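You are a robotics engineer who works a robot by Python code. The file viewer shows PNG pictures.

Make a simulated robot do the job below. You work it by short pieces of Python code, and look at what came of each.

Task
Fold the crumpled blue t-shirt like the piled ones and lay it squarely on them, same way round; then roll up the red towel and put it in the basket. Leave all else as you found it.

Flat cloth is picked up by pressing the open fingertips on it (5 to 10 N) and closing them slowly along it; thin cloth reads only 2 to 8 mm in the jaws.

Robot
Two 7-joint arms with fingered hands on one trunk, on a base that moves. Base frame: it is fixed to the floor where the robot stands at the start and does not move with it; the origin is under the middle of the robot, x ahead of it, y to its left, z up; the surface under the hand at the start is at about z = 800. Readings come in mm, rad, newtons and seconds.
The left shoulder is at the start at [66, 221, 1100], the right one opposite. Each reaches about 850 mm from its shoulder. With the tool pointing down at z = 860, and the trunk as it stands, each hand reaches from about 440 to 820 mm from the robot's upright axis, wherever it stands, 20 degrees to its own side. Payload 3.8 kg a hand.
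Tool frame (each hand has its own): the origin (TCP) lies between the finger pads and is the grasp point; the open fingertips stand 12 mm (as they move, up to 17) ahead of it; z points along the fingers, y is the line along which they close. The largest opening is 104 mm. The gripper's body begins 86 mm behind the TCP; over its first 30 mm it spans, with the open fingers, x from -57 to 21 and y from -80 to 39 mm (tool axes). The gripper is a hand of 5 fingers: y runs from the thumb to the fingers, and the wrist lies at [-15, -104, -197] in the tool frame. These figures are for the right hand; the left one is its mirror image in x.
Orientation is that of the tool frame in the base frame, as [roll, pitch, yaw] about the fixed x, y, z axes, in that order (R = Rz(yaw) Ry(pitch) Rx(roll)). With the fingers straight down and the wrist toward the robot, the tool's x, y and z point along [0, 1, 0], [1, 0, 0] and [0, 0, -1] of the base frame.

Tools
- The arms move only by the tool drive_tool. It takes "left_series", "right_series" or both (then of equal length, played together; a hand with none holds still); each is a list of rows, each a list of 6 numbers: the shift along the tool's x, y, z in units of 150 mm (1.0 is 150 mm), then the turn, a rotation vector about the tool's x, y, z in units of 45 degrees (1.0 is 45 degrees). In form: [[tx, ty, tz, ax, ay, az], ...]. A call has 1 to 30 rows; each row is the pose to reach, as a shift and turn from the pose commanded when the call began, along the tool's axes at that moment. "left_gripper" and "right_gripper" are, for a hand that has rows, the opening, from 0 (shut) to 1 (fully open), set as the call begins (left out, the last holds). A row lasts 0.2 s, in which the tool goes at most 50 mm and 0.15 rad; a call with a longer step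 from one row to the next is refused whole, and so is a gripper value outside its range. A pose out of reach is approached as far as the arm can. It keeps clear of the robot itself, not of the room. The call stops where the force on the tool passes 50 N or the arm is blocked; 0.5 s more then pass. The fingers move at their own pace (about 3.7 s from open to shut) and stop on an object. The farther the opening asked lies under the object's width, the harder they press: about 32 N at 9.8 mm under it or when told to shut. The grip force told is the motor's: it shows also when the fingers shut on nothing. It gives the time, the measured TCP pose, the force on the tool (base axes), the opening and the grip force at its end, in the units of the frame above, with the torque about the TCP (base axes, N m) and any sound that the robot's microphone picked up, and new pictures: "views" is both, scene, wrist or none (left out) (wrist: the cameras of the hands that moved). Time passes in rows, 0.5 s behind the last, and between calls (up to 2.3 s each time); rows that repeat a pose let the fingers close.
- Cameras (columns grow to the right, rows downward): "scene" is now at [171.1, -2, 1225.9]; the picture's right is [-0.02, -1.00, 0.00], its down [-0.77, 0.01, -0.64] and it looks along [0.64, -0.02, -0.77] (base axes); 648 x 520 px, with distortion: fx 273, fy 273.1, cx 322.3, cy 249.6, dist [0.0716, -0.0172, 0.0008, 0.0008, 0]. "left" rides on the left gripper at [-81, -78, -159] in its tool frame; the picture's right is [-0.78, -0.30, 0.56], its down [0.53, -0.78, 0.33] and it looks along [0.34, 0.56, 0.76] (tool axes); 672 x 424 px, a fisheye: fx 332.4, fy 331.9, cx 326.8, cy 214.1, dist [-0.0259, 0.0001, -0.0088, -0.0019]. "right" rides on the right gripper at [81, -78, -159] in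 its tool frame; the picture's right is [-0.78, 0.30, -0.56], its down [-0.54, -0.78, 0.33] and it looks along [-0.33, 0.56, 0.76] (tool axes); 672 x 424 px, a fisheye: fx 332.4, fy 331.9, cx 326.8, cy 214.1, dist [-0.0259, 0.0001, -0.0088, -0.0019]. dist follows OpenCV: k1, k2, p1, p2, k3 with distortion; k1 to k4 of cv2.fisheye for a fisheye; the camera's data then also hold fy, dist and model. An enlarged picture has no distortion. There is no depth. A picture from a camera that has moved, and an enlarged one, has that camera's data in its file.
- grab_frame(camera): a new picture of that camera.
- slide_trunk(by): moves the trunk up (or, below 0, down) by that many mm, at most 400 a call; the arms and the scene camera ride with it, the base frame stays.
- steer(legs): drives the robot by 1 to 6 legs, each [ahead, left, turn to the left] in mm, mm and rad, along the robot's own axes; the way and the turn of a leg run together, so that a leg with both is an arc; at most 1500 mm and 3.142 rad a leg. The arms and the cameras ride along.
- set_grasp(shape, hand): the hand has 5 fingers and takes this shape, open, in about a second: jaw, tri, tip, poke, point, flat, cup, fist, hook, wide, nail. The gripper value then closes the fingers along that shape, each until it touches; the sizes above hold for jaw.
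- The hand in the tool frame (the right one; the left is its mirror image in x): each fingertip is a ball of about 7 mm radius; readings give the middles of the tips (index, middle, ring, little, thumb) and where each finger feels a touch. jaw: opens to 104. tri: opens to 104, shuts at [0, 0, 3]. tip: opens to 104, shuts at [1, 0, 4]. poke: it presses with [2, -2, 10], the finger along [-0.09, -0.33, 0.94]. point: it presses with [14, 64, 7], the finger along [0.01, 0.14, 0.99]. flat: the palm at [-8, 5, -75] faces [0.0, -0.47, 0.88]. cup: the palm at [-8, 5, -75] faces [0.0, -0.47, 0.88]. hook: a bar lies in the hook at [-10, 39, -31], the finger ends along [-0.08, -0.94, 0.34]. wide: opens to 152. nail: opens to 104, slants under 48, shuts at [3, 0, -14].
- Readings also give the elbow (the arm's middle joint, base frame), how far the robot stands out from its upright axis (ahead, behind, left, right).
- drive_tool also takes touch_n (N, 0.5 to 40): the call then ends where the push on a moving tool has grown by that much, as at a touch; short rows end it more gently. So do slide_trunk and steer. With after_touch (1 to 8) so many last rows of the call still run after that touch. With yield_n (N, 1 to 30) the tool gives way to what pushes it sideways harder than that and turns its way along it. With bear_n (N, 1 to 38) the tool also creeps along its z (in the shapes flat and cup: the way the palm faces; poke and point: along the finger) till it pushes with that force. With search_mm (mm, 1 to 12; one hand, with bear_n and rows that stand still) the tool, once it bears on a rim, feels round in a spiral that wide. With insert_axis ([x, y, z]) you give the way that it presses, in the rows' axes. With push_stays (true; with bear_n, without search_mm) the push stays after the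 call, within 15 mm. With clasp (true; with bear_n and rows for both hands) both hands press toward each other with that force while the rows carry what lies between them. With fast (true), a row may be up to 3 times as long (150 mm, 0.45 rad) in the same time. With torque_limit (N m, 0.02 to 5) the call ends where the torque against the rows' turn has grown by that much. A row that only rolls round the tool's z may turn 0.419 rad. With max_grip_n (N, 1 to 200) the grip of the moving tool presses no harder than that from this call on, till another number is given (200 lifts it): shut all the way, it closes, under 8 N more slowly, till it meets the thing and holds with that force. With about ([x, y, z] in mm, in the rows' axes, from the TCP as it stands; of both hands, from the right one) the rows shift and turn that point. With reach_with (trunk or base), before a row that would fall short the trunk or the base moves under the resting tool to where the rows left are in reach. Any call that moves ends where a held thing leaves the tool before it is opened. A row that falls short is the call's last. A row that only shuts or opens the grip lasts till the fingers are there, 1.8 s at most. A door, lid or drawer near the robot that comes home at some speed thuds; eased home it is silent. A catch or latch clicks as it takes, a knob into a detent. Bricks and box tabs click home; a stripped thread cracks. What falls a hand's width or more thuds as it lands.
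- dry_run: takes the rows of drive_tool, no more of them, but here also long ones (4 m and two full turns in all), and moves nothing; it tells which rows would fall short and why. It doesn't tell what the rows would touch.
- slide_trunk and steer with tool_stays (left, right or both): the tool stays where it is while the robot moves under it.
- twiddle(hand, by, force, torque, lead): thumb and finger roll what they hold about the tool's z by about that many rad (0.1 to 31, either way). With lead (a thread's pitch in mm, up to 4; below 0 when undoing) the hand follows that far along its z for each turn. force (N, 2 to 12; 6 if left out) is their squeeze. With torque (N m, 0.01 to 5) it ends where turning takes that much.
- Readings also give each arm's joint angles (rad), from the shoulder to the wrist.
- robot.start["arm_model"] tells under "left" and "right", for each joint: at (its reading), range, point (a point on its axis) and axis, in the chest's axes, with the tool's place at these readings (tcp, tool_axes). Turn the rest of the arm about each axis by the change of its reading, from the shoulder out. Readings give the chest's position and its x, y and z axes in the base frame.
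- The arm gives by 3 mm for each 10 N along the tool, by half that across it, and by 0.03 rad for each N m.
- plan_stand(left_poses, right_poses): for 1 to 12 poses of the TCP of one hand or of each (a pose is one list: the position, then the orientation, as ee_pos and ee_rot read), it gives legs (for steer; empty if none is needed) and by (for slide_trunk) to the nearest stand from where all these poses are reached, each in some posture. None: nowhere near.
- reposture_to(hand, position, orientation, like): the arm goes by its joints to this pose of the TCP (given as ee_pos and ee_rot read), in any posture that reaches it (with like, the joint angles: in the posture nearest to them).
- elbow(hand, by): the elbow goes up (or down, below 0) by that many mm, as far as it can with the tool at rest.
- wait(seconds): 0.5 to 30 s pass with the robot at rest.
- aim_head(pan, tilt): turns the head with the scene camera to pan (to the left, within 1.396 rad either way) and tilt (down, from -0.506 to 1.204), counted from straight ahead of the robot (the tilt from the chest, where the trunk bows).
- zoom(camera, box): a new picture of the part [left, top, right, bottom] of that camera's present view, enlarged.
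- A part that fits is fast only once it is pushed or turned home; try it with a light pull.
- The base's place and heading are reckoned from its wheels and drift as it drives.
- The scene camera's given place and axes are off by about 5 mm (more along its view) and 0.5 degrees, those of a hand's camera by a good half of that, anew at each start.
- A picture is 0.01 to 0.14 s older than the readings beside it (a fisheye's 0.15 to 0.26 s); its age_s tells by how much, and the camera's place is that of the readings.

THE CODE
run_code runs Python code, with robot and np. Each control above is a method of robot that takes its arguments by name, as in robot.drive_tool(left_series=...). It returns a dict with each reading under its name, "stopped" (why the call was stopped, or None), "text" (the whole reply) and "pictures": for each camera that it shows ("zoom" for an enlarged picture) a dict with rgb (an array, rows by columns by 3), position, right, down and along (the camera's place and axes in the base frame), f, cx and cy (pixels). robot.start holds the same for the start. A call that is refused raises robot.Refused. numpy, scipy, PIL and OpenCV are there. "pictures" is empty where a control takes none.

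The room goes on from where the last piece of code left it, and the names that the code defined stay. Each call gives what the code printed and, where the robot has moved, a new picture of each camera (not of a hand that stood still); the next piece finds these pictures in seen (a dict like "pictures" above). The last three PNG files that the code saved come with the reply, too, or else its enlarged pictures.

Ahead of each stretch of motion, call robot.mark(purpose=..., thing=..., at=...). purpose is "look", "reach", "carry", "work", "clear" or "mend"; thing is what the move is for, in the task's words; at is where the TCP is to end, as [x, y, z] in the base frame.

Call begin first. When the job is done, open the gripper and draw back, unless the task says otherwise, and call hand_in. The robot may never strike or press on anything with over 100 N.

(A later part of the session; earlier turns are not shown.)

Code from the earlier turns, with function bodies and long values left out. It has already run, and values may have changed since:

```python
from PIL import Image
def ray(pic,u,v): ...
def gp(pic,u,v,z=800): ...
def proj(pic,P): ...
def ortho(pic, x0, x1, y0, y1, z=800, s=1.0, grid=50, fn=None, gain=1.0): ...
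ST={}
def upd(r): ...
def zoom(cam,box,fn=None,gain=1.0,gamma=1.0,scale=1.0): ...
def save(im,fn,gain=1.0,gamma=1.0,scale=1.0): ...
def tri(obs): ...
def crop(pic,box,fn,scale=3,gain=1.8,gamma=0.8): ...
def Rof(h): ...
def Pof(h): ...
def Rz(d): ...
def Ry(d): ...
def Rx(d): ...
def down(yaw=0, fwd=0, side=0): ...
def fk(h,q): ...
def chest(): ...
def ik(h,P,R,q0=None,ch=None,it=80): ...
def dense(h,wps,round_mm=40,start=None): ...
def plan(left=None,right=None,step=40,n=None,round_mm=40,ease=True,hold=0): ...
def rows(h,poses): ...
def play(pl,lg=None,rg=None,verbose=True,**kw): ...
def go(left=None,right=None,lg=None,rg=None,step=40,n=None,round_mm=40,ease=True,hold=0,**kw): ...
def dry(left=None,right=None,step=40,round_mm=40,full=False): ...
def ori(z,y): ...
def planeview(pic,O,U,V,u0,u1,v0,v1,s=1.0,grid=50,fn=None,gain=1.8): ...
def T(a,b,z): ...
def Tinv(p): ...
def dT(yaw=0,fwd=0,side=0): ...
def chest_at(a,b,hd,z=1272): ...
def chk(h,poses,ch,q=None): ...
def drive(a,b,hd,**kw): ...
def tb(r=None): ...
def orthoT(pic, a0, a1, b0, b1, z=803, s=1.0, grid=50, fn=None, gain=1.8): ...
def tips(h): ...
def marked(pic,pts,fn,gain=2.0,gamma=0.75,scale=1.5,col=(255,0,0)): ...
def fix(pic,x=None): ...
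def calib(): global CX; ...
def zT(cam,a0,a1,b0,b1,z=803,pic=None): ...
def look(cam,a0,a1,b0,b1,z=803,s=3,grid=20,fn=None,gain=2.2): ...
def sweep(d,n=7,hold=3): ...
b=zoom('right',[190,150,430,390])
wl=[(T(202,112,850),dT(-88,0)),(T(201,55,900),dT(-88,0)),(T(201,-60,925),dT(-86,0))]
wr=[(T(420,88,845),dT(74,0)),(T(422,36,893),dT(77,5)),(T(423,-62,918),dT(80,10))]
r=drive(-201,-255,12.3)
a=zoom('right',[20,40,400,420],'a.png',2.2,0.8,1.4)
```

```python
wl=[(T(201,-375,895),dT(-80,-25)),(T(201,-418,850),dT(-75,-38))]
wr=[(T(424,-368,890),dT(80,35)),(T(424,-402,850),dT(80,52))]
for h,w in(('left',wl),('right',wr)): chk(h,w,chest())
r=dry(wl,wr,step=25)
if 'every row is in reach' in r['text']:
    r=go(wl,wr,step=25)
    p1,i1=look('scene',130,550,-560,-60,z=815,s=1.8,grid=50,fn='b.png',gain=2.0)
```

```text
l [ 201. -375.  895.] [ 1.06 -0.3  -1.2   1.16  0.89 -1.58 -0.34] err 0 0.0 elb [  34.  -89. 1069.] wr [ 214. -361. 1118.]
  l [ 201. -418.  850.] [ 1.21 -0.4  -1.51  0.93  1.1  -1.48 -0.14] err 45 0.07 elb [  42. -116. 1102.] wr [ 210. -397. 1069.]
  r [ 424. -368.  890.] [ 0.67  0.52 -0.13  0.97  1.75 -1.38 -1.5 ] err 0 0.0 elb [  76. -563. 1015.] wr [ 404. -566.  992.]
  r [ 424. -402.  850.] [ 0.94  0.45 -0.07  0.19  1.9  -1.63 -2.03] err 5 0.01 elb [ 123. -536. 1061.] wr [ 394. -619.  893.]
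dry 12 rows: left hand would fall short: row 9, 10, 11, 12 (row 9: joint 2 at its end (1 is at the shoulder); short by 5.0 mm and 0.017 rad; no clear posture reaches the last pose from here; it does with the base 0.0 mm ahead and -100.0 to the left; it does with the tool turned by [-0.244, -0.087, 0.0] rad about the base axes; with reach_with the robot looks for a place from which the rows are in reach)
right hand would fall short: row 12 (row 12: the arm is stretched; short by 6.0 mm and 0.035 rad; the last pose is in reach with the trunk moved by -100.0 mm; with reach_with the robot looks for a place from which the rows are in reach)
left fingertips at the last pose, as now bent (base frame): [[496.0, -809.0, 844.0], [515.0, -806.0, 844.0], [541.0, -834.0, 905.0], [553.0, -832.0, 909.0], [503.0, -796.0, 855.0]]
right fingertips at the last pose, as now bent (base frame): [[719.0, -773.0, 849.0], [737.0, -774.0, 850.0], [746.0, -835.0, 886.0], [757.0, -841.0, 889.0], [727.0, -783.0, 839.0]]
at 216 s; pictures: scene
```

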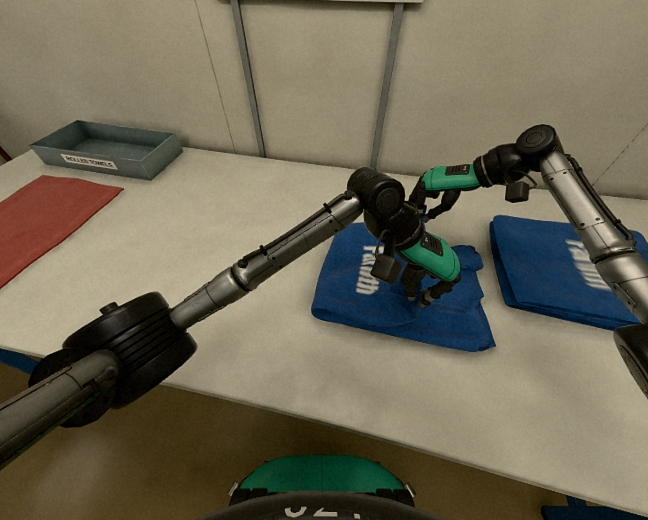

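```python
r=drive(-201,-400,12.5,tool_stays='both')
wl=[(T(201,-375,895),dT(-80,-28)),(T(201,-416,852),dT(-78,-42))]
wr=[(T(424,-368,892),dT(80,30)),(T(424,-400,852),dT(80,40))]
for h,w in(('left',wl),('right',wr)): chk(h,w,chest())
r=dry(wl,wr,step=25)
if 'every row is in reach' in r['text']:
    r=go(wl,wr,step=25)
    p1,i1=look('scene',130,550,-560,-60,z=815,s=1.8,grid=50,fn='b.png',gain=2.0)
```

```text
t 219.7 stop None | base T [-204. -399.] 12.1 chest z 1212.9
  left T [ 199.8 -328.   920.1] z [-0.  0. -1.] y [ 0.06 -1.   -0.  ] F [0.0, 0.1, -0.1] w 0.0 gf 32.3 elb [ -43.  -41. 1013.] q [ 0.79  0.4  -0.81  1.78  1.26 -1.49 -0.74]
  right T [ 421.8 -330.   914.2] z [ 0.03  0.17 -0.98] y [0.18 0.97 0.18] F [-0.2, -0.1, 0.0] w 0.0 gf 32.4 elb [ 121. -617. 1047.] q [ 0.96  0.27 -0.53  1.06  1.22 -1.24 -0.91]
  l [ 201. -375.  895.] [ 1.01  0.1  -1.12  1.55  0.95 -1.71 -0.4 ] err 0 0.0 elb [  20. -118. 1044.] wr [ 216. -373. 1118.]
  l [ 201. -416.  852.] [ 1.06 -0.18 -1.29  1.17  0.85 -1.74 -0.35] err 0 0.0 elb [  34. -199. 1059.] wr [ 227. -466. 1068.]
  r [ 424. -368.  892.] [ 0.76  0.32 -0.31  1.04  1.53 -1.17 -1.29] err 0 0.0 elb [  88. -644. 1010.] wr [ 406. -557. 1011.]
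  r [ 424. -400.  852.] [ 0.73  0.29 -0.19  0.81  1.72 -1.24 -1.63] err 0 0.0 elb [  83. -641. 1004.] wr [ 403. -606.  936.]
dry 12 rows: every row is in reach
left fingertips at the last pose, as now bent (base frame): [[496.0, -808.0, 845.0], [515.0, -805.0, 845.0], [541.0, -839.0, 903.0], [553.0, -838.0, 908.0], [504.0, -795.0, 857.0]]
right fingertips at the last pose, as now bent (base frame): [[719.0, -773.0, 850.0], [737.0, -774.0, 851.0], [747.0, -826.0, 899.0], [758.0, -831.0, 902.0], [727.0, -785.0, 842.0]]
t 223.6 stop None | base T [-204. -399.] 12.1 chest z 1213.0
  left T [ 201.2 -416.5  851.8] z [-0.14  0.66 -0.74] y [ 0.15 -0.72 -0.67] F [0.1, 0.5, -0.1] w 0.0 gf 32.3 elb [  48. -192. 1083.] q [ 1.17 -0.16 -1.43  1.16  1.03 -1.66 -0.29]
  right T [ 424.  -401.2  851.5] z [ 0.11  0.63 -0.77] y [0.13 0.76 0.64] F [-0.1, 0.2, 0.0] w 0.0 gf 31.5 elb [  82. -640. 1003.] q [ 0.73  0.28 -0.16  0.82  1.69 -1.25 -1.62]
at 224 s; pictures: scene, right, left, b.png
```

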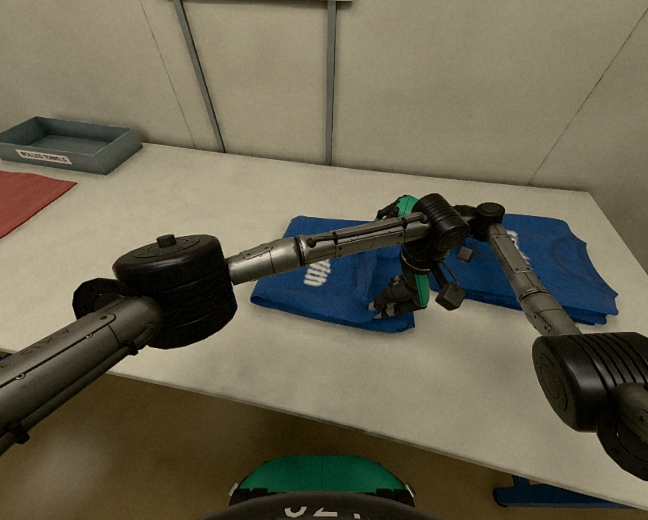

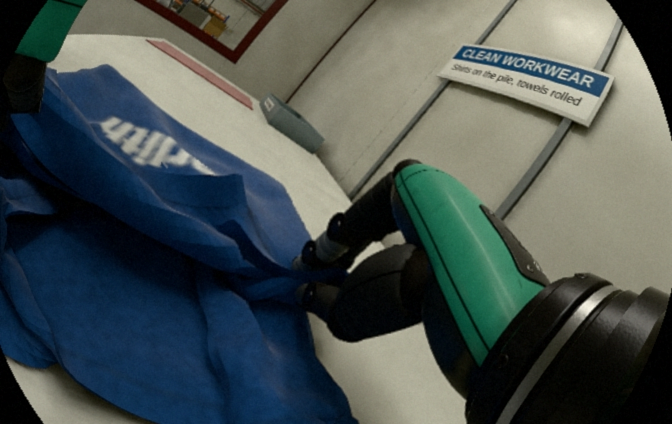

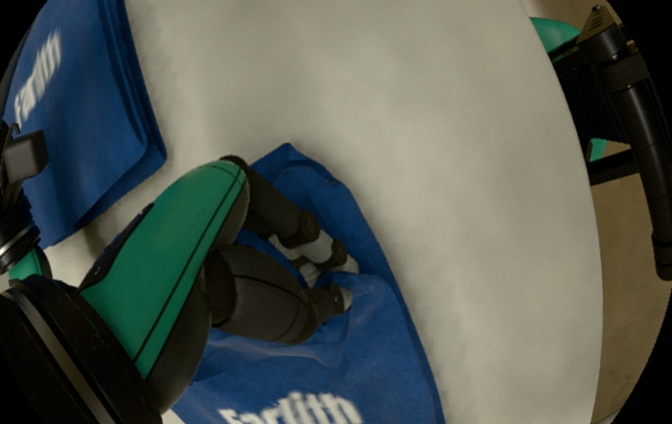

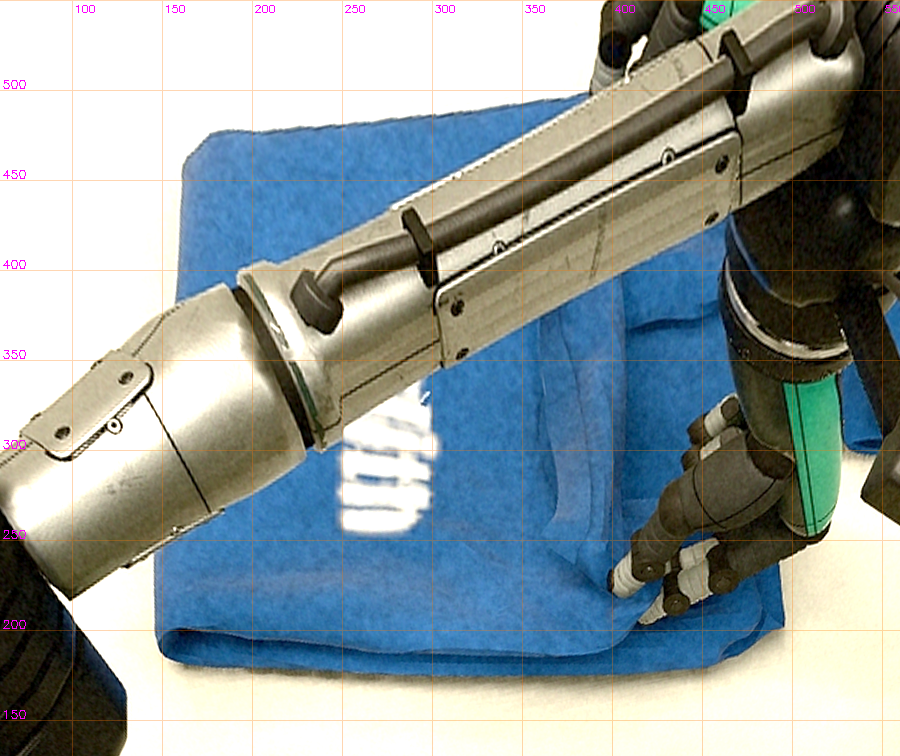

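```python
wl=[(T(201,-434,842),dT(-80,-35)),(T(201,-446,830),dT(-80,-25))]
wr=[(T(424,-409,843),dT(80,33)),(T(424,-415,833),dT(80,22))]
r=go(wl,wr,step=15,round_mm=8)
p1,i1=look('scene',130,550,-560,-60,z=815,s=1.6,grid=50,gain=2.0)
robot.mark(purpose="clear", thing="blue t-shirt", at=[float(v) for v in T(170,-330,950)])
r=go([(T(201,-447,835),None)],[(T(424,-416,838),None)],lg=0.3,rg=0.3,n=5,ease=False,verbose=False)
r=go([(T(201,-452,880),dT(-80,-15)),(T(150,-180,960),dT(-55,0))],[(T(424,-420,880),dT(78,15)),(T(380,-430,930),dT(35,0))],lg=0.5,rg=0.5,step=35)
p2,i2=look('scene',130,550,-560,-60,z=815,s=1.6,grid=50,gain=2.0)
Image.fromarray(np.hstack([i1,i2])).save('a.png')
a=zoom('right',[100,90,430,420],'b.png',2.2,0.8,1.4)
```

```text
t 225.9 stop None | base T [-204. -399.] 12.1 chest z 1213.9
  left T [ 200.6 -447.   829.7] z [-0.07  0.42 -0.91] y [ 0.16 -0.89 -0.42] F [0.3, 0.6, 0.4] w 0.0 gf 32.6 elb [  46. -151. 1081.] q [ 1.18 -0.02 -1.5   1.32  1.16 -1.32 -0.29]
  right T [ 423.9 -414.6  834. ] z [ 0.06  0.37 -0.93] y [0.16 0.91 0.38] F [0.0, 0.1, 0.6] w 0.0 gf 32.6 elb [  89. -652. 1014.] q [ 0.76  0.35 -0.32  0.92  1.47 -1.2  -1.37]
t 230.5 stop None | base T [-204. -399.] 12.1 chest z 1213.4
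  left T [ 149.7 -178.9  959.1] z [-0. -0. -1.] y [ 0.57 -0.82  0.  ] F [0.0, -0.3, 0.0] w 50.9 gf 0.0 elb [-164.  108. 1143.] q [ 0.97  1.21 -1.02  2.2   1.52 -1.01 -0.29]
  right T [ 379.6 -430.2  931.1] z [ 0.    0.01 -1.  ] y [0.82 0.57 0.01] F [0.3, 0.1, 0.2] w 50.9 gf 0.0 elb [  68. -702. 1009.] q [ 0.67  0.52 -0.48  1.74  0.66 -1.36  0.15]
at 230 s; pictures: scene, right, left, a.png, b.png
```

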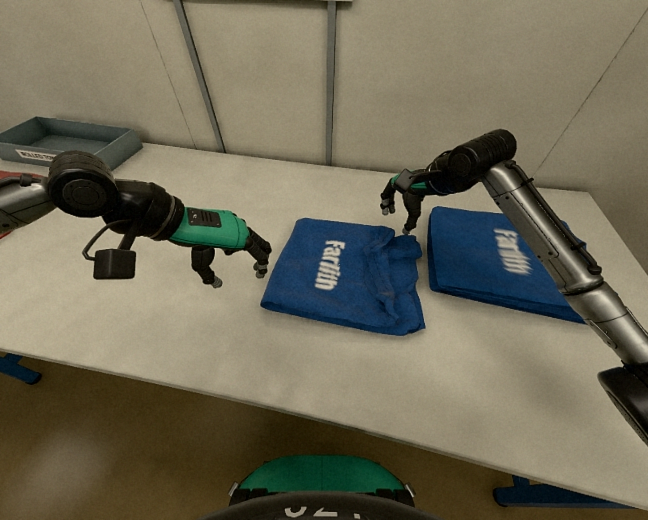

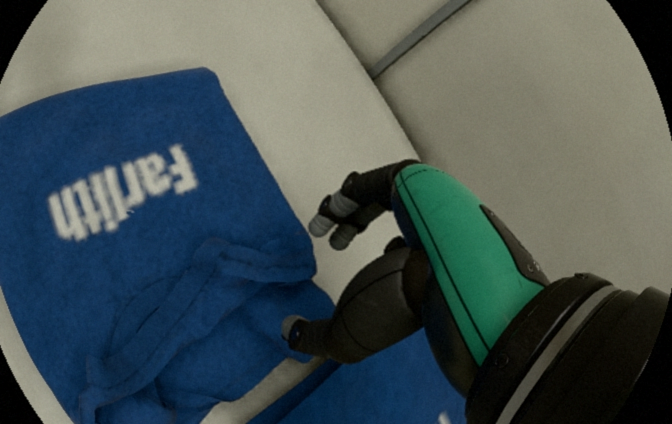

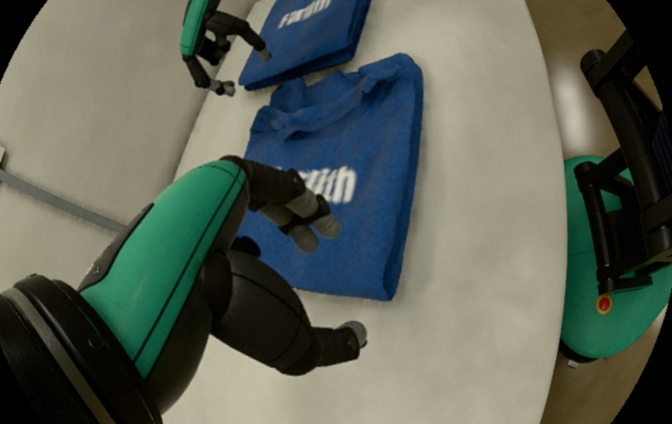

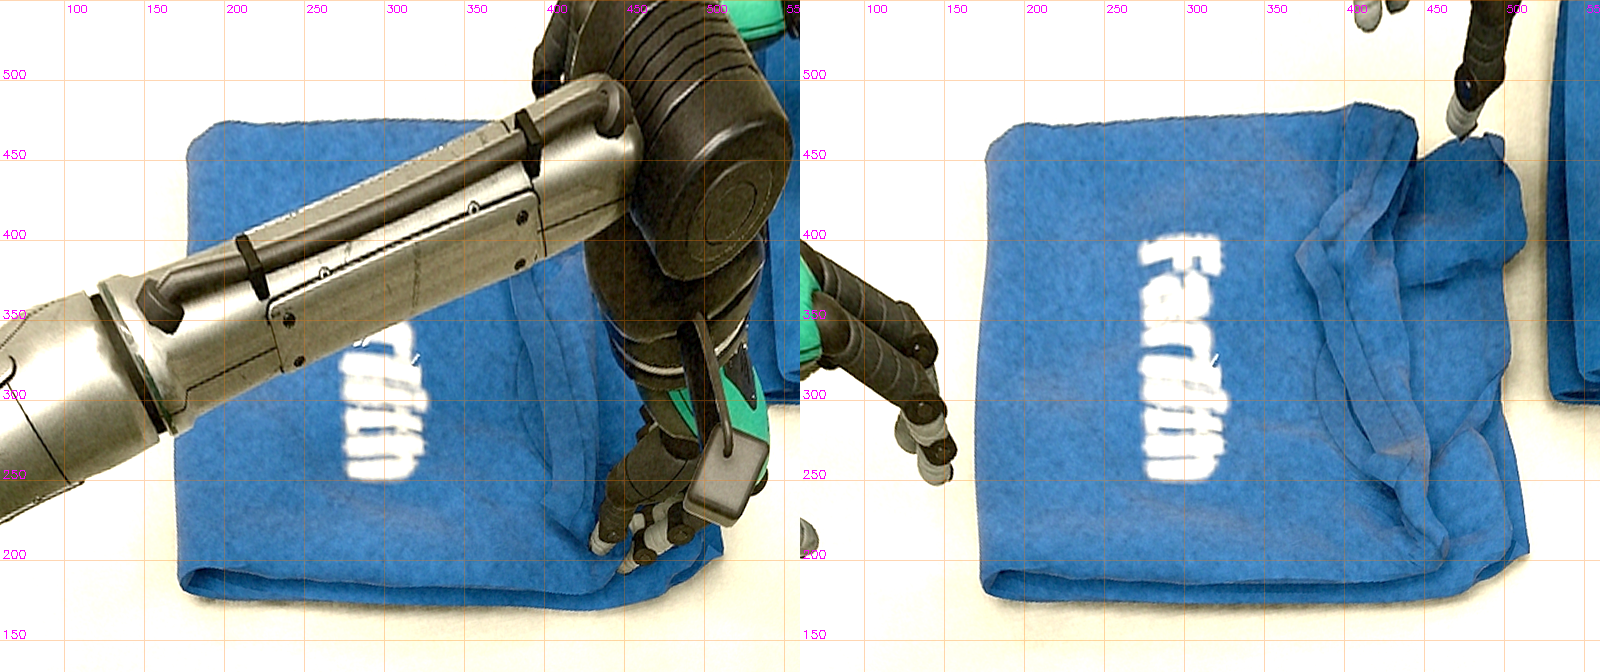

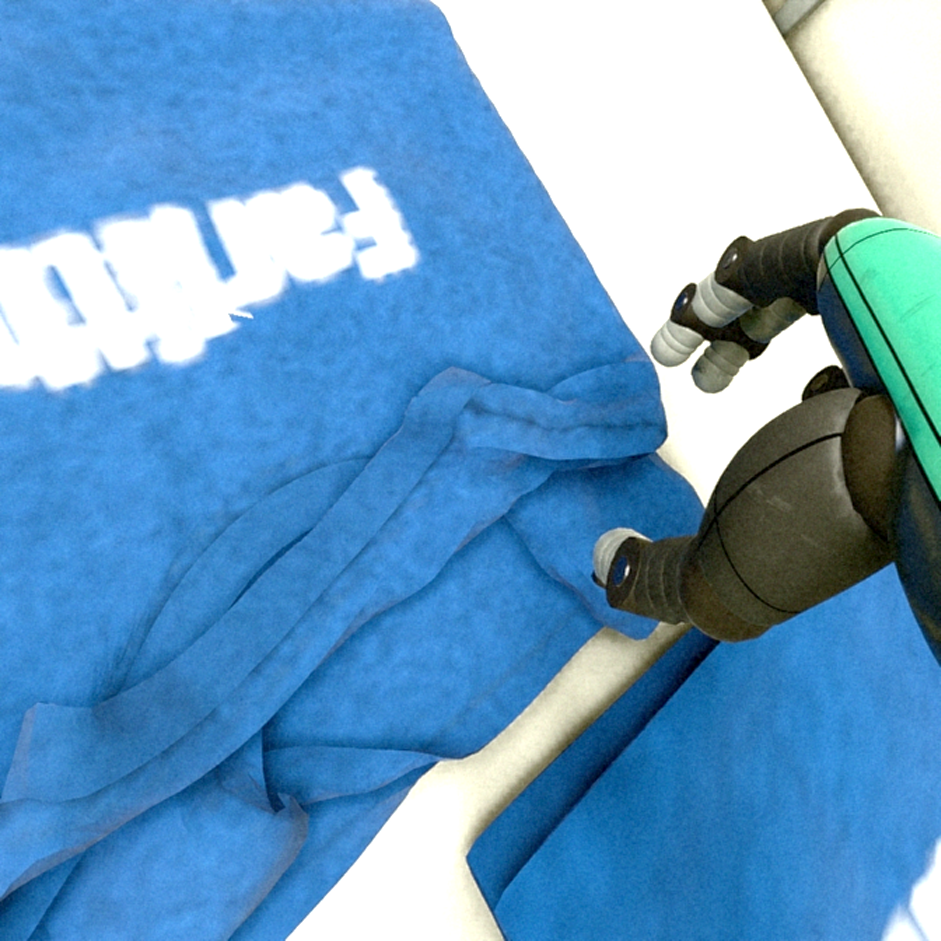

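```python
robot.mark(purpose="work", thing="blue t-shirt: stroke the collar flat", at=[float(v) for v in T(318,-485,822)])
r=go(right=[(T(330,-385,875),dT(20,0)),(T(320,-378,840),dT(18,0))],rg=1.0,step=18,round_mm=15,verbose=False)
a=zoom('right',[150,100,470,420],'a.png',2.2,0.8,1.2)
r=go(right=[(T(320,-378,822),dT(18,0))],step=6,ease=False)
a=zoom('right',[150,100,470,420],'b.png',2.2,0.8,1.2)
```

```text
t 234.1 stop None | base T [-204. -399.] 12.1 chest z 1213.4
  left T [ 149.9 -178.7  959. ] z [-0. -0. -1.] y [ 0.57 -0.82  0.  ] F [-0.1, -0.2, -0.1] w 50.9 gf 0.0 elb [-164.  108. 1142.] q [ 0.97  1.2  -1.02  2.2   1.52 -1.01 -0.29]
  right T [ 320.  -377.7  822.8] z [-0.  0. -1.] y [ 0.95  0.31 -0.  ] F [-0.2, 0.4, 1.4] w 101.8 gf 0.1 elb [  16. -672.  961.] q [ 0.45  0.39 -0.65  1.78  0.18 -1.29  0.61]
at 234 s; pictures: scene, right, a.png, b.png
```

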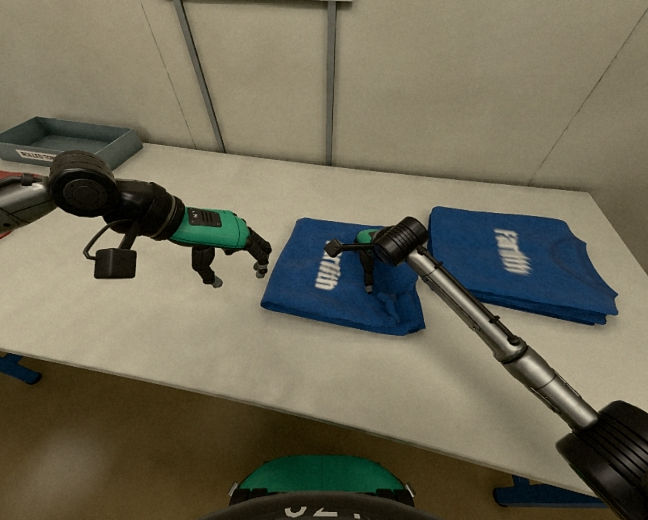

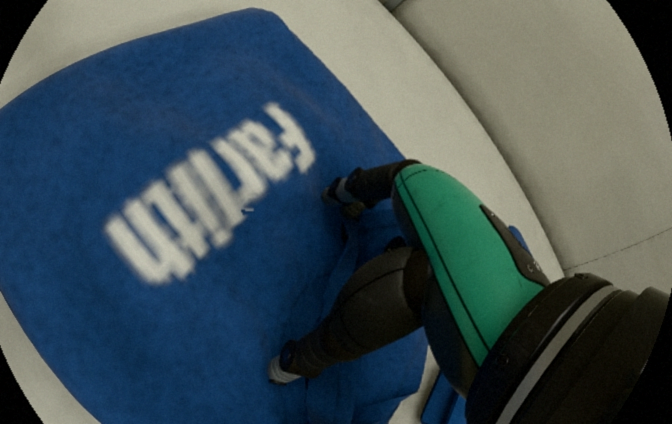

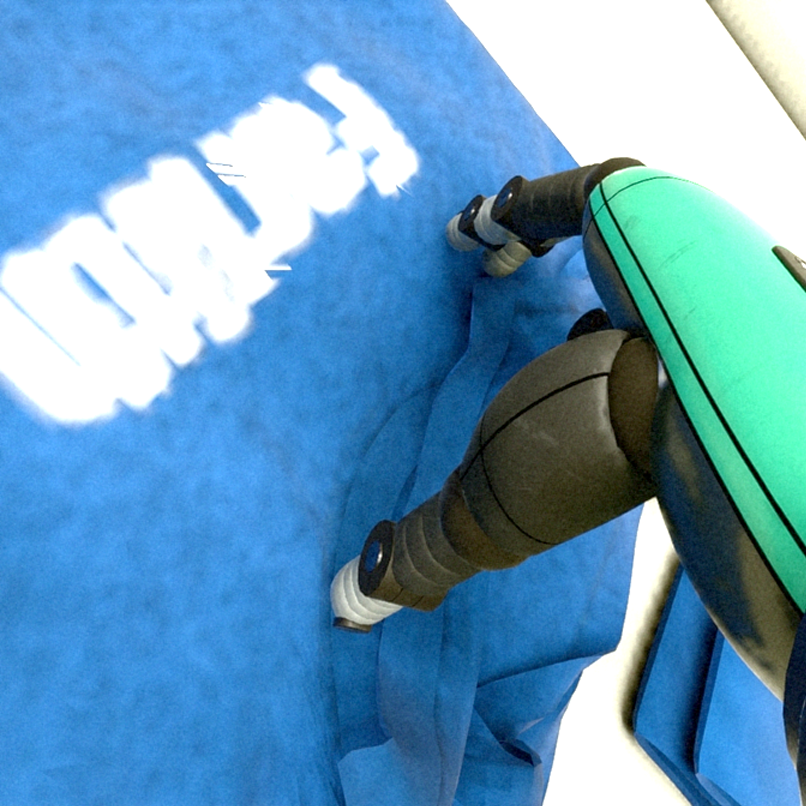

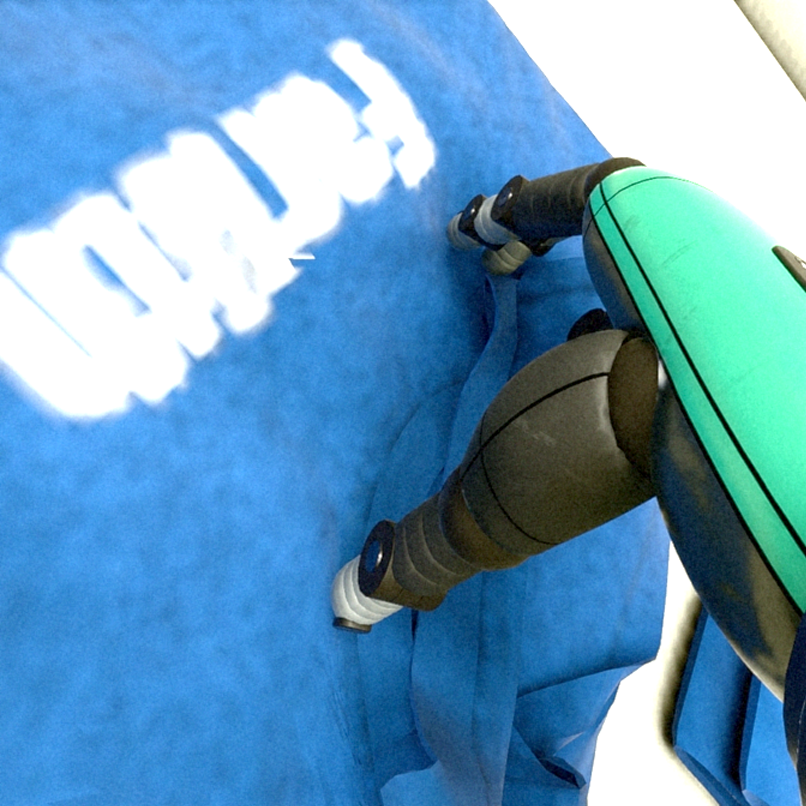

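```python
r=go(right=[(T(320,-383,828),dT(18,0)),(T(320,-440,827),dT(18,0))],step=9,round_mm=3)
a=zoom('right',[130,80,470,420],'a.png',2.2,0.8,1.3)
p2,i2=look('scene',130,550,-560,-60,z=815,s=1.6,grid=50,gain=2.0,fn='b.png')
```

```text
t 236.4 stop None | base T [-204. -399.] 12.1 chest z 1213.4
  left T [ 150.1 -178.7  959. ] z [-0. -0. -1.] y [ 0.57 -0.82  0.  ] F [0.2, -0.3, 0.1] w 50.9 gf 0.0 elb [-164.  108. 1142.] q [ 0.97  1.2  -1.02  2.2   1.52 -1.01 -0.29]
  right T [ 320.1 -440.4  825.4] z [-0.  0. -1.] y [ 0.95  0.31 -0.  ] F [-0.2, 0.5, 0.4] w 101.8 gf 0.1 elb [  -1. -720.  969.] q [ 0.36  0.54 -0.54  1.89  0.29 -1.25  0.55]
at 237 s; pictures: scene, right, a.png, b.png
```

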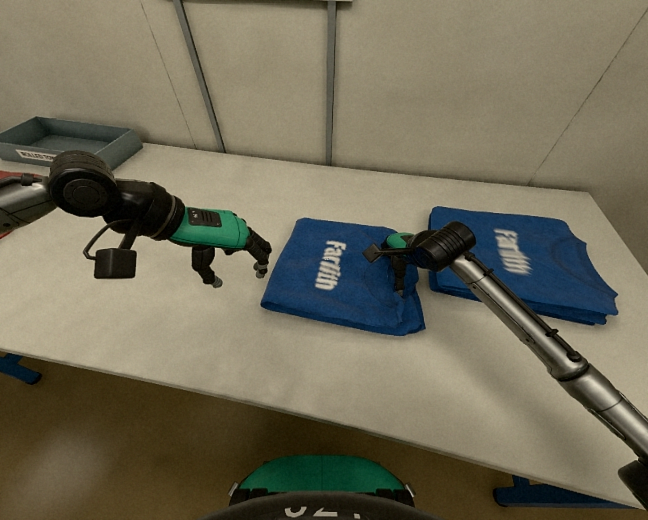

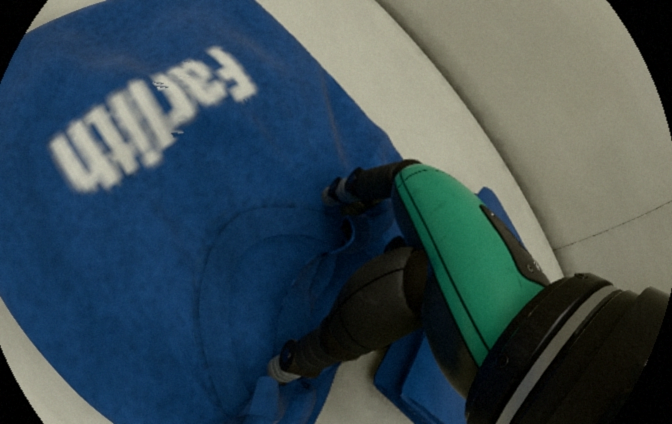

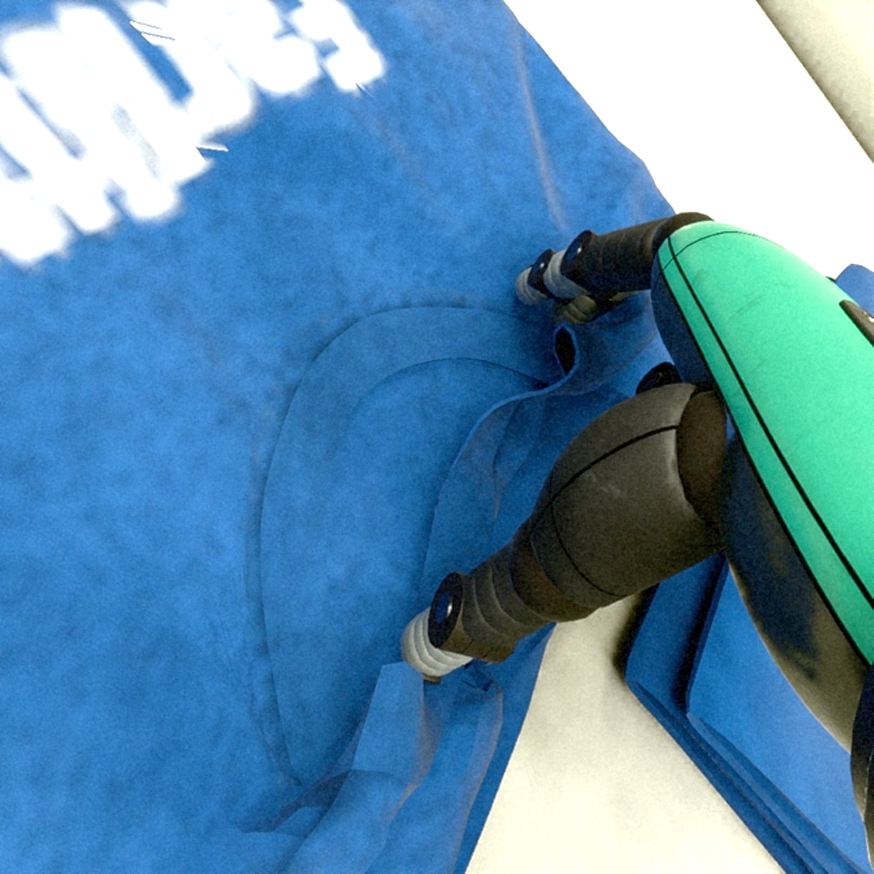

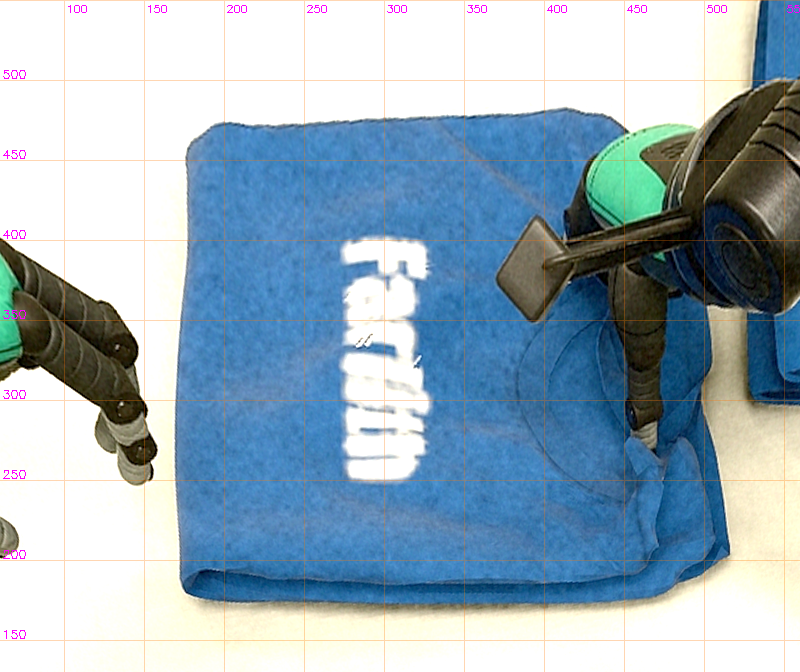

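```python
r=go(right=[(T(318,-465,822),dT(16,0)),(T(318,-492,820),dT(14,0)),(T(320,-494,870),None),(T(370,-470,930),dT(30,0))],step=12,round_mm=4)
a=zoom('right',[0,60,400,424],'a.png',2.2,0.8,1.5)
p2,i2=look('scene',130,620,-920,-130,z=822,s=1.5,grid=50,gain=2.0,fn='b.png')
```

```text
t 240.8 stop None | base T [-204. -399.] 12.1 chest z 1212.7
  left T [ 150.1 -178.7  958.9] z [-0. -0. -1.] y [ 0.57 -0.82  0.  ] F [0.0, -0.1, 0.0] w 50.9 gf 0.0 elb [-164.  108. 1142.] q [ 0.98  1.2  -1.02  2.2   1.52 -1.01 -0.29]
  right T [ 370.  -469.   931.5] z [ 0. -0. -1.] y [0.86 0.5  0.  ] F [-0.2, -0.3, 0.3] w 101.8 gf 0.0 elb [  53. -735. 1014.] q [ 0.6   0.64 -0.44  1.84  0.69 -1.36  0.23]
at 241 s; pictures: scene, right, a.png, b.png
```

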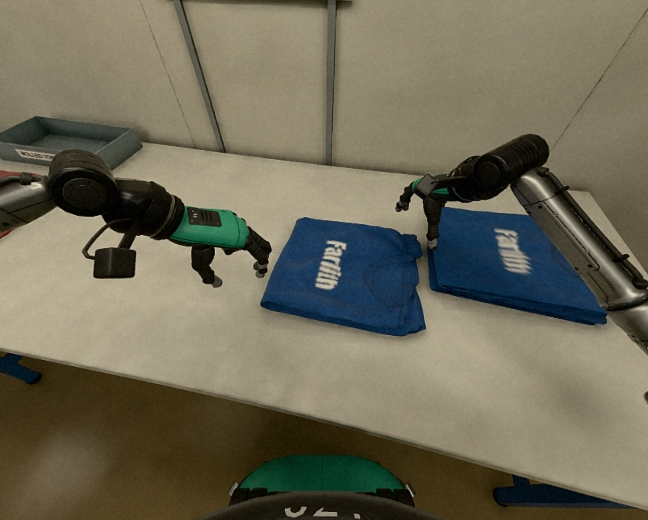

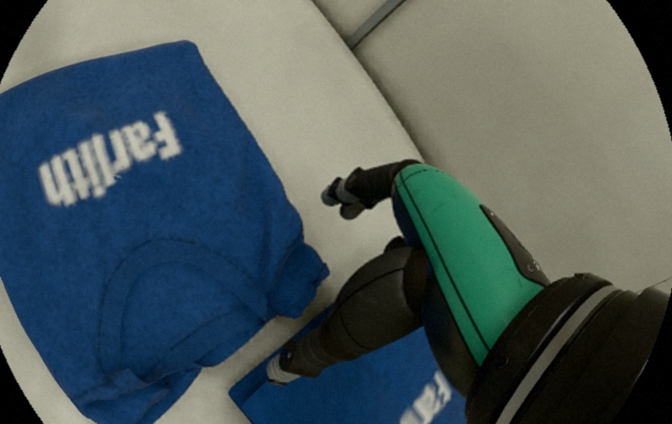

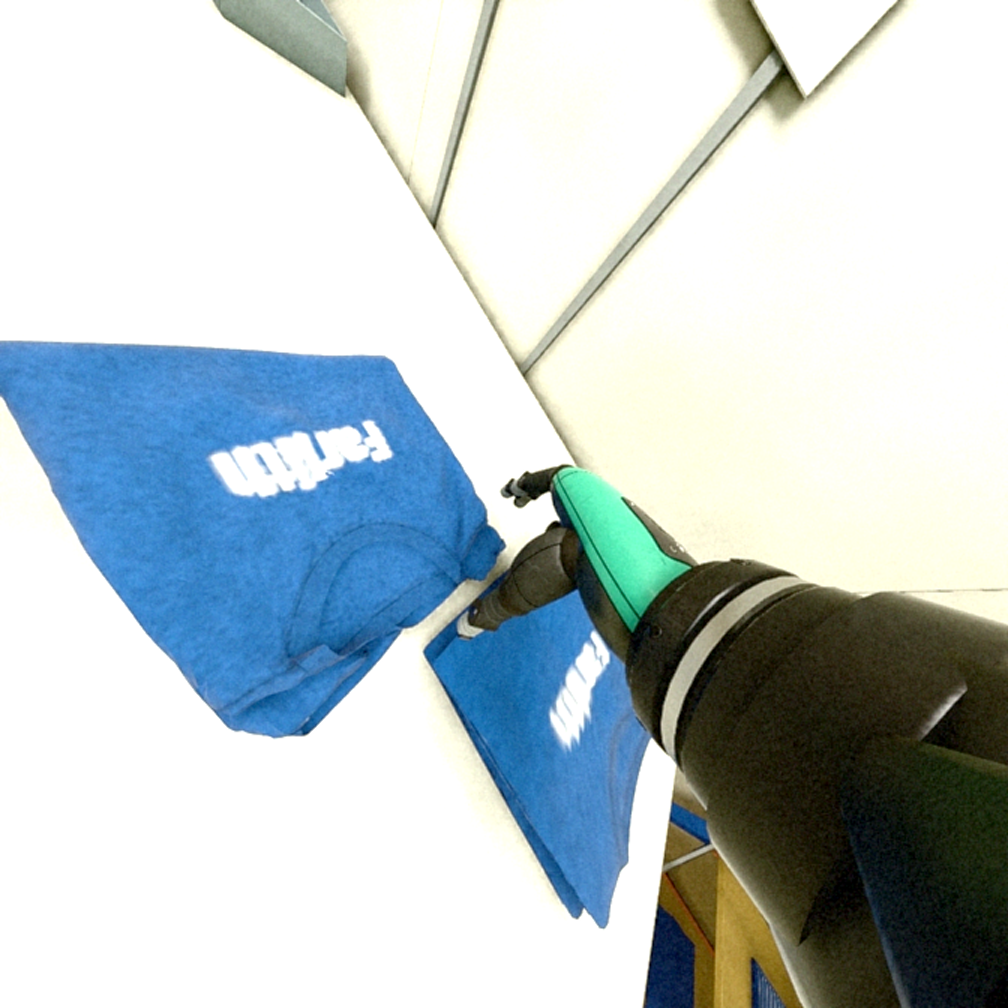

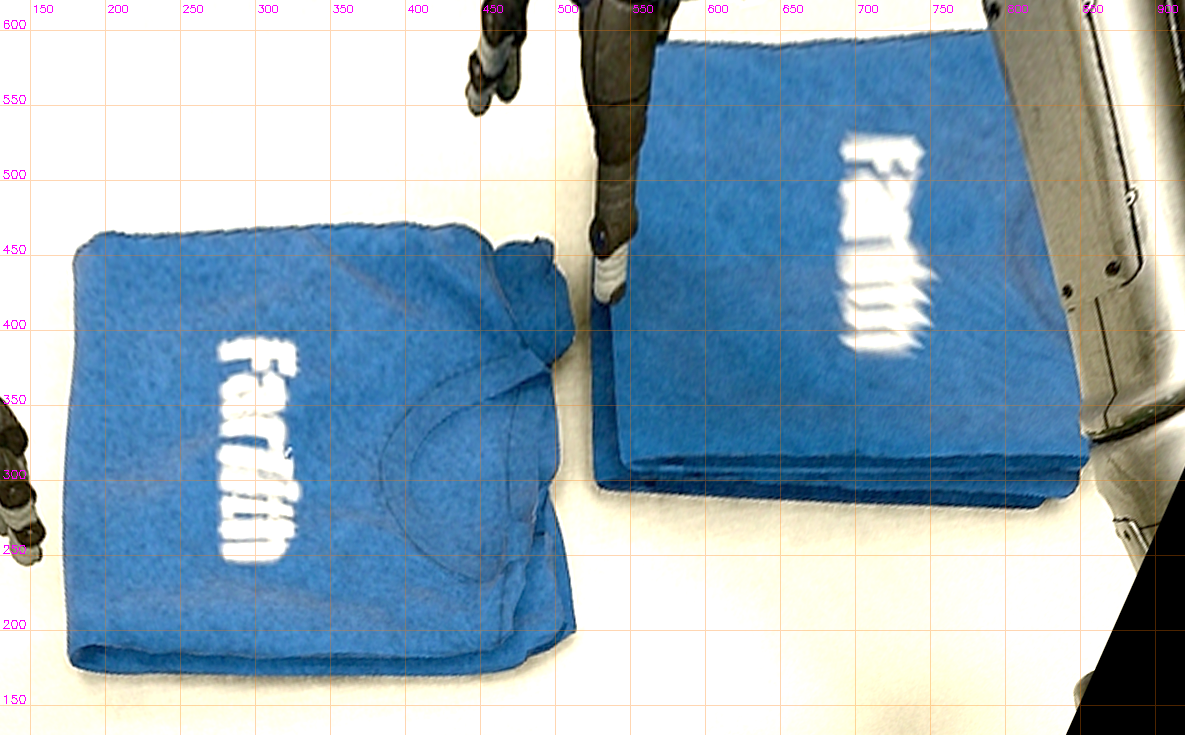

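```python
robot.mark(purpose="reach", thing="shoulders of the folded blue t-shirt", at=[float(v) for v in T(200,-430,825)])
wl=[(T(190,-330,915),dT(-30,0)),(T(198,-428,875),dT(-8,0))]; wr=[(T(430,-440,900),dT(12,0)),(T(440,-425,878),dT(4,0))]
r=dry(wl,wr)
r=go(wl,wr,lg=0.5,rg=0.5,step=30)
p2,i2=look('left',140,290,-540,-360,z=818,s=3.5)
p4,i4=look('right',360,510,-540,-360,z=818,s=3.5)
Image.fromarray(np.hstack([i2,i4])).save('a.png')
save(p2['rgb'],'b.png',2.0,0.8,1.3); save(p4['rgb'],'c.png',2.0,0.8,1.3)
```

```text
dry 10 rows: every row is in reach
left fingertips at the last pose, as now bent (base frame): [[536.0, -829.0, 872.0], [537.0, -811.0, 872.0], [498.0, -791.0, 931.0], [498.0, -780.0, 938.0], [470.0, -814.0, 873.0]]
right fingertips at the last pose, as now bent (base frame): [[802.0, -784.0, 874.0], [805.0, -802.0, 873.0], [741.0, -826.0, 933.0], [741.0, -838.0, 939.0], [686.0, -808.0, 875.0]]
t 243.6 stop None | base T [-204. -399.] 12.1 chest z 1213.0
  left T [ 198.4 -429.1  875.8] z [-0. -0. -1.] y [ 0.99 -0.14 -0.  ] F [-0.1, -0.3, -0.1] w 50.9 gf 0.0 elb [  -9.  -93. 1017.] q [ 0.91  0.22 -1.36  1.9   0.29 -1.52  1.11]
  right T [ 440.4 -425.5  877. ] z [ 0.  0. -1.] y [1.   0.07 0.  ] F [0.1, -0.2, 0.4] w 50.9 gf 0.1 elb [  84. -646. 1006.] q [ 0.75  0.35 -0.58  1.44  0.25 -1.33  0.64]
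at 244 s; pictures: scene, right, left, a.png, b.png, c.png
```

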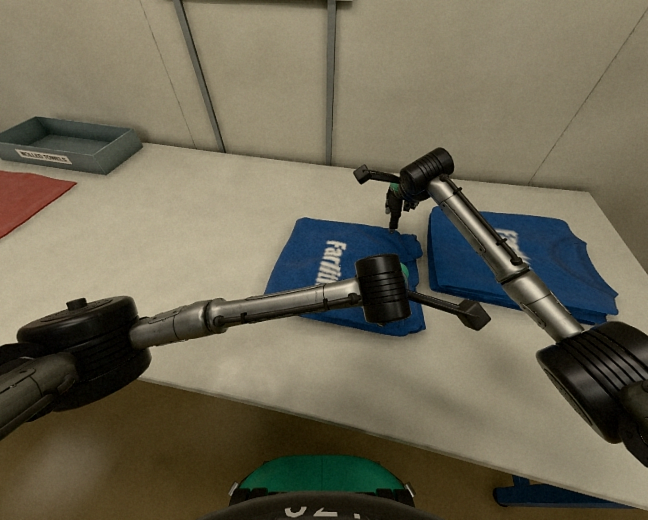

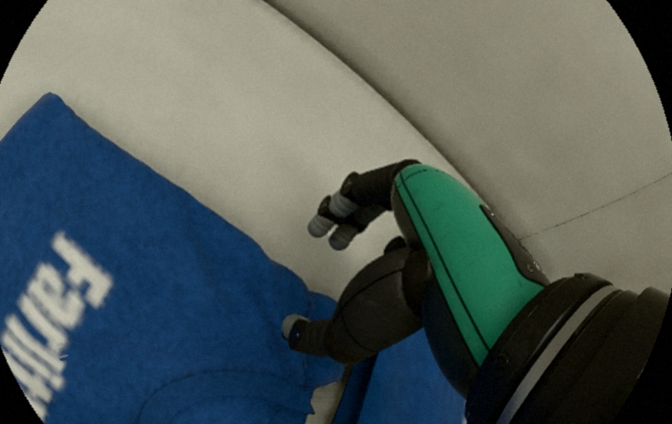

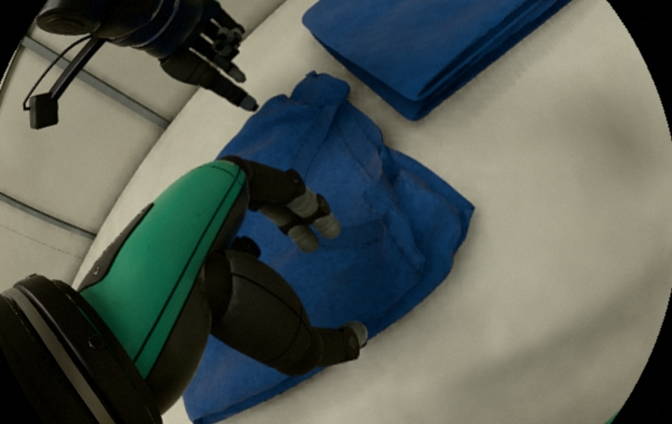

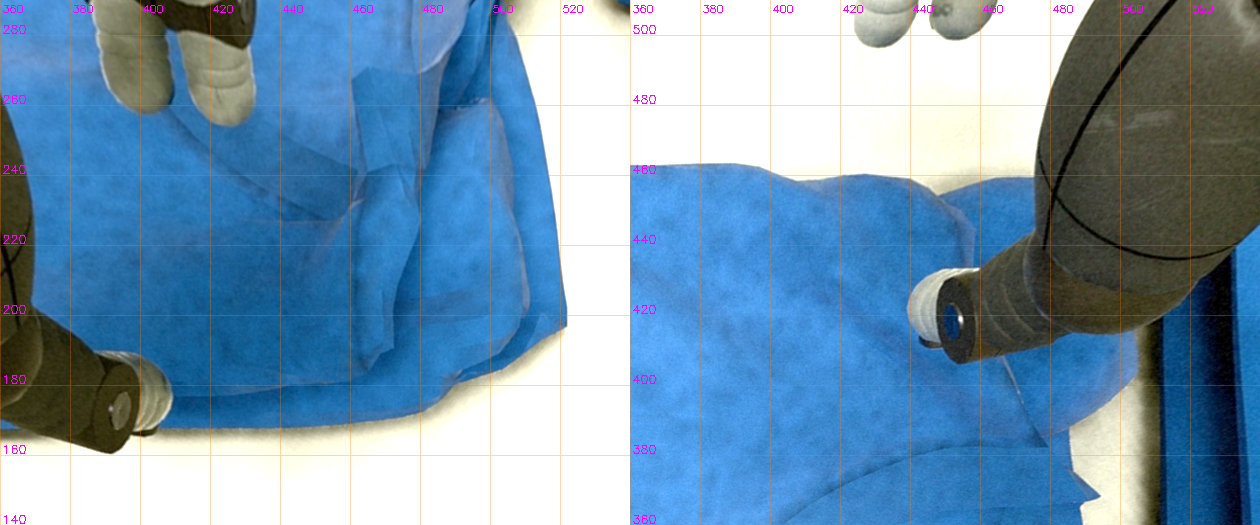

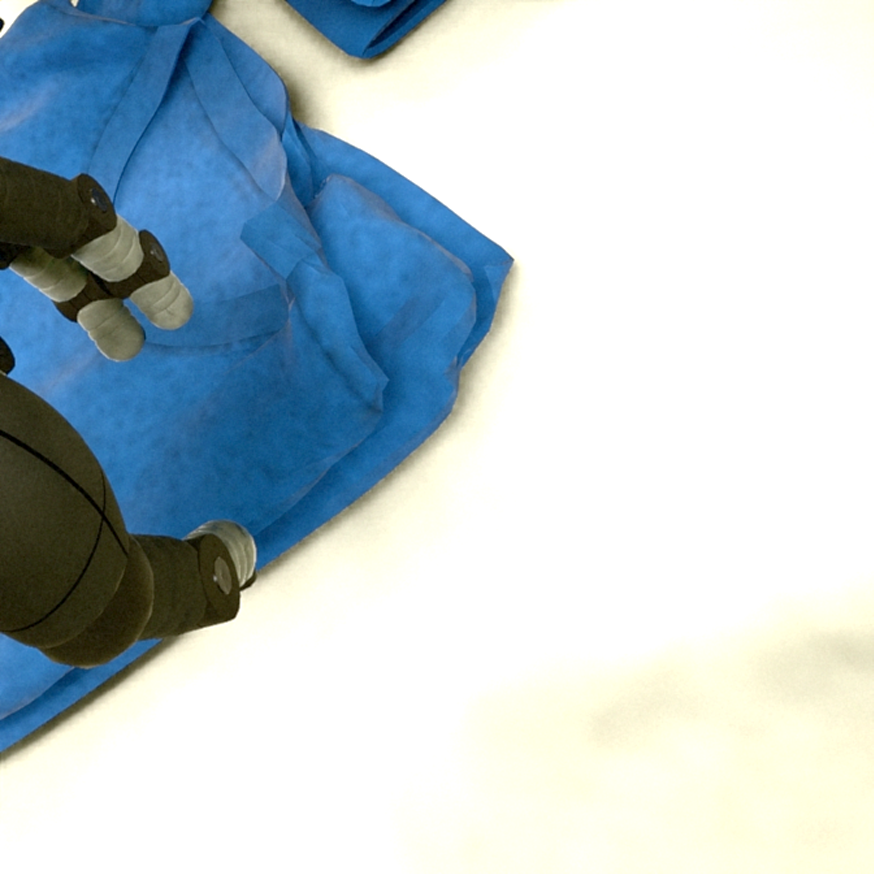

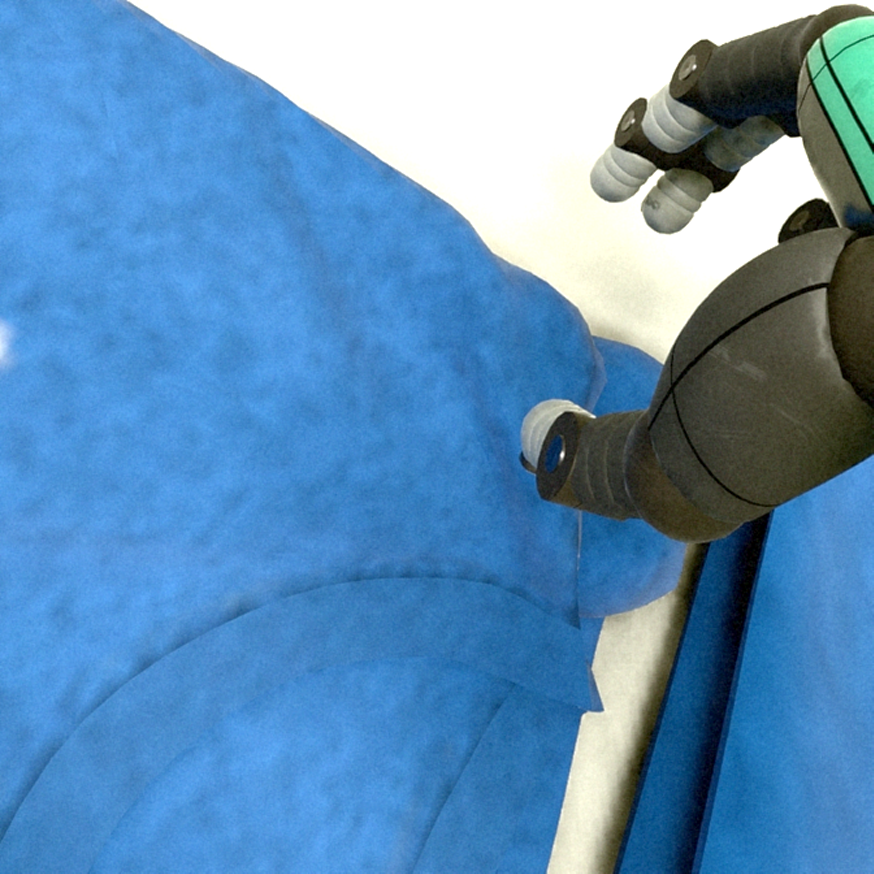

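```python
wl=[(T(196,-446,845),dT(-3,0)),(T(196,-448,824),dT(-3,0))]; wr=[(T(440,-427,848),dT(0,0)),(T(440,-428,828),dT(0,0))]
r=go(wl,wr,lg=0.42,rg=0.42,step=12,round_mm=5)
a=zoom('left',[240,150,480,390]); b=zoom('right',[190,150,430,390])
im1=np.hstack([a['rgb'],b['rgb']])
r=robot.drive_tool(left_series=sweep(14),right_series=sweep(-14),left_gripper=0,right_gripper=0); tb(r)
print(ST['left_fingertips'],ST['right_fingertips'])
a=zoom('left',[240,150,480,390]); b=zoom('right',[190,150,430,390])
save(np.vstack([im1,np.hstack([a['rgb'],b['rgb']])]),'a.png',2.0,0.8)
```

```text
t 245.4 stop None | base T [-204. -399.] 12.1 chest z 1213.6
  left T [ 195.9 -447.5  824.2] z [ 0. -0. -1.] y [ 1.   -0.05  0.  ] F [-0.1, -0.7, 0.6] w 44.1 gf 0.2 elb [ -18. -116. 1002.] q [ 0.85  0.14 -1.44  1.76  0.18 -1.48  1.23]
  right T [ 440.1 -427.9  828.2] z [-0. -0. -1.] y [ 1.  0. -0.] F [0.0, 0.1, 0.6] w 42.9 gf 0.1 elb [  74. -640.  996.] q [ 0.7   0.32 -0.6   1.35  0.16 -1.24  0.73]
t 248.0 stop None | base T [-204. -399.] 12.1 chest z 1213.6
  left T [ 210.2 -447.6  824.7] z [ 0. -0. -1.] y [ 1.   -0.05  0.  ] F [0.3, -0.7, 0.9] w 0.0 gf 31.7 elb [ -13. -120. 1005.] q [ 0.86  0.13 -1.42  1.71  0.19 -1.45  1.21]
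  right T [ 426.1 -428.2  828.5] z [-0. -0. -1.] y [ 1.  0. -0.] F [0.4, 0.0, 0.6] w 0.0 gf 32.3 elb [  66. -647.  990.] q [ 0.66  0.34 -0.6   1.43  0.15 -1.27  0.74]
[[-10.8, 2.5, 3.2], [8.8, 3.2, 6.1], [24.5, -7.4, -58.7], [35.7, -8.4, -64.2], [-0.7, -12.0, 3.5]] [[11.0, 4.3, 5.1], [-8.0, 4.5, 5.2], [-23.3, -6.7, -59.6], [-35.6, -7.4, -65.8], [0.1, -11.1, 5.1]]
at 248 s; pictures: scene, right, left, a.png
```

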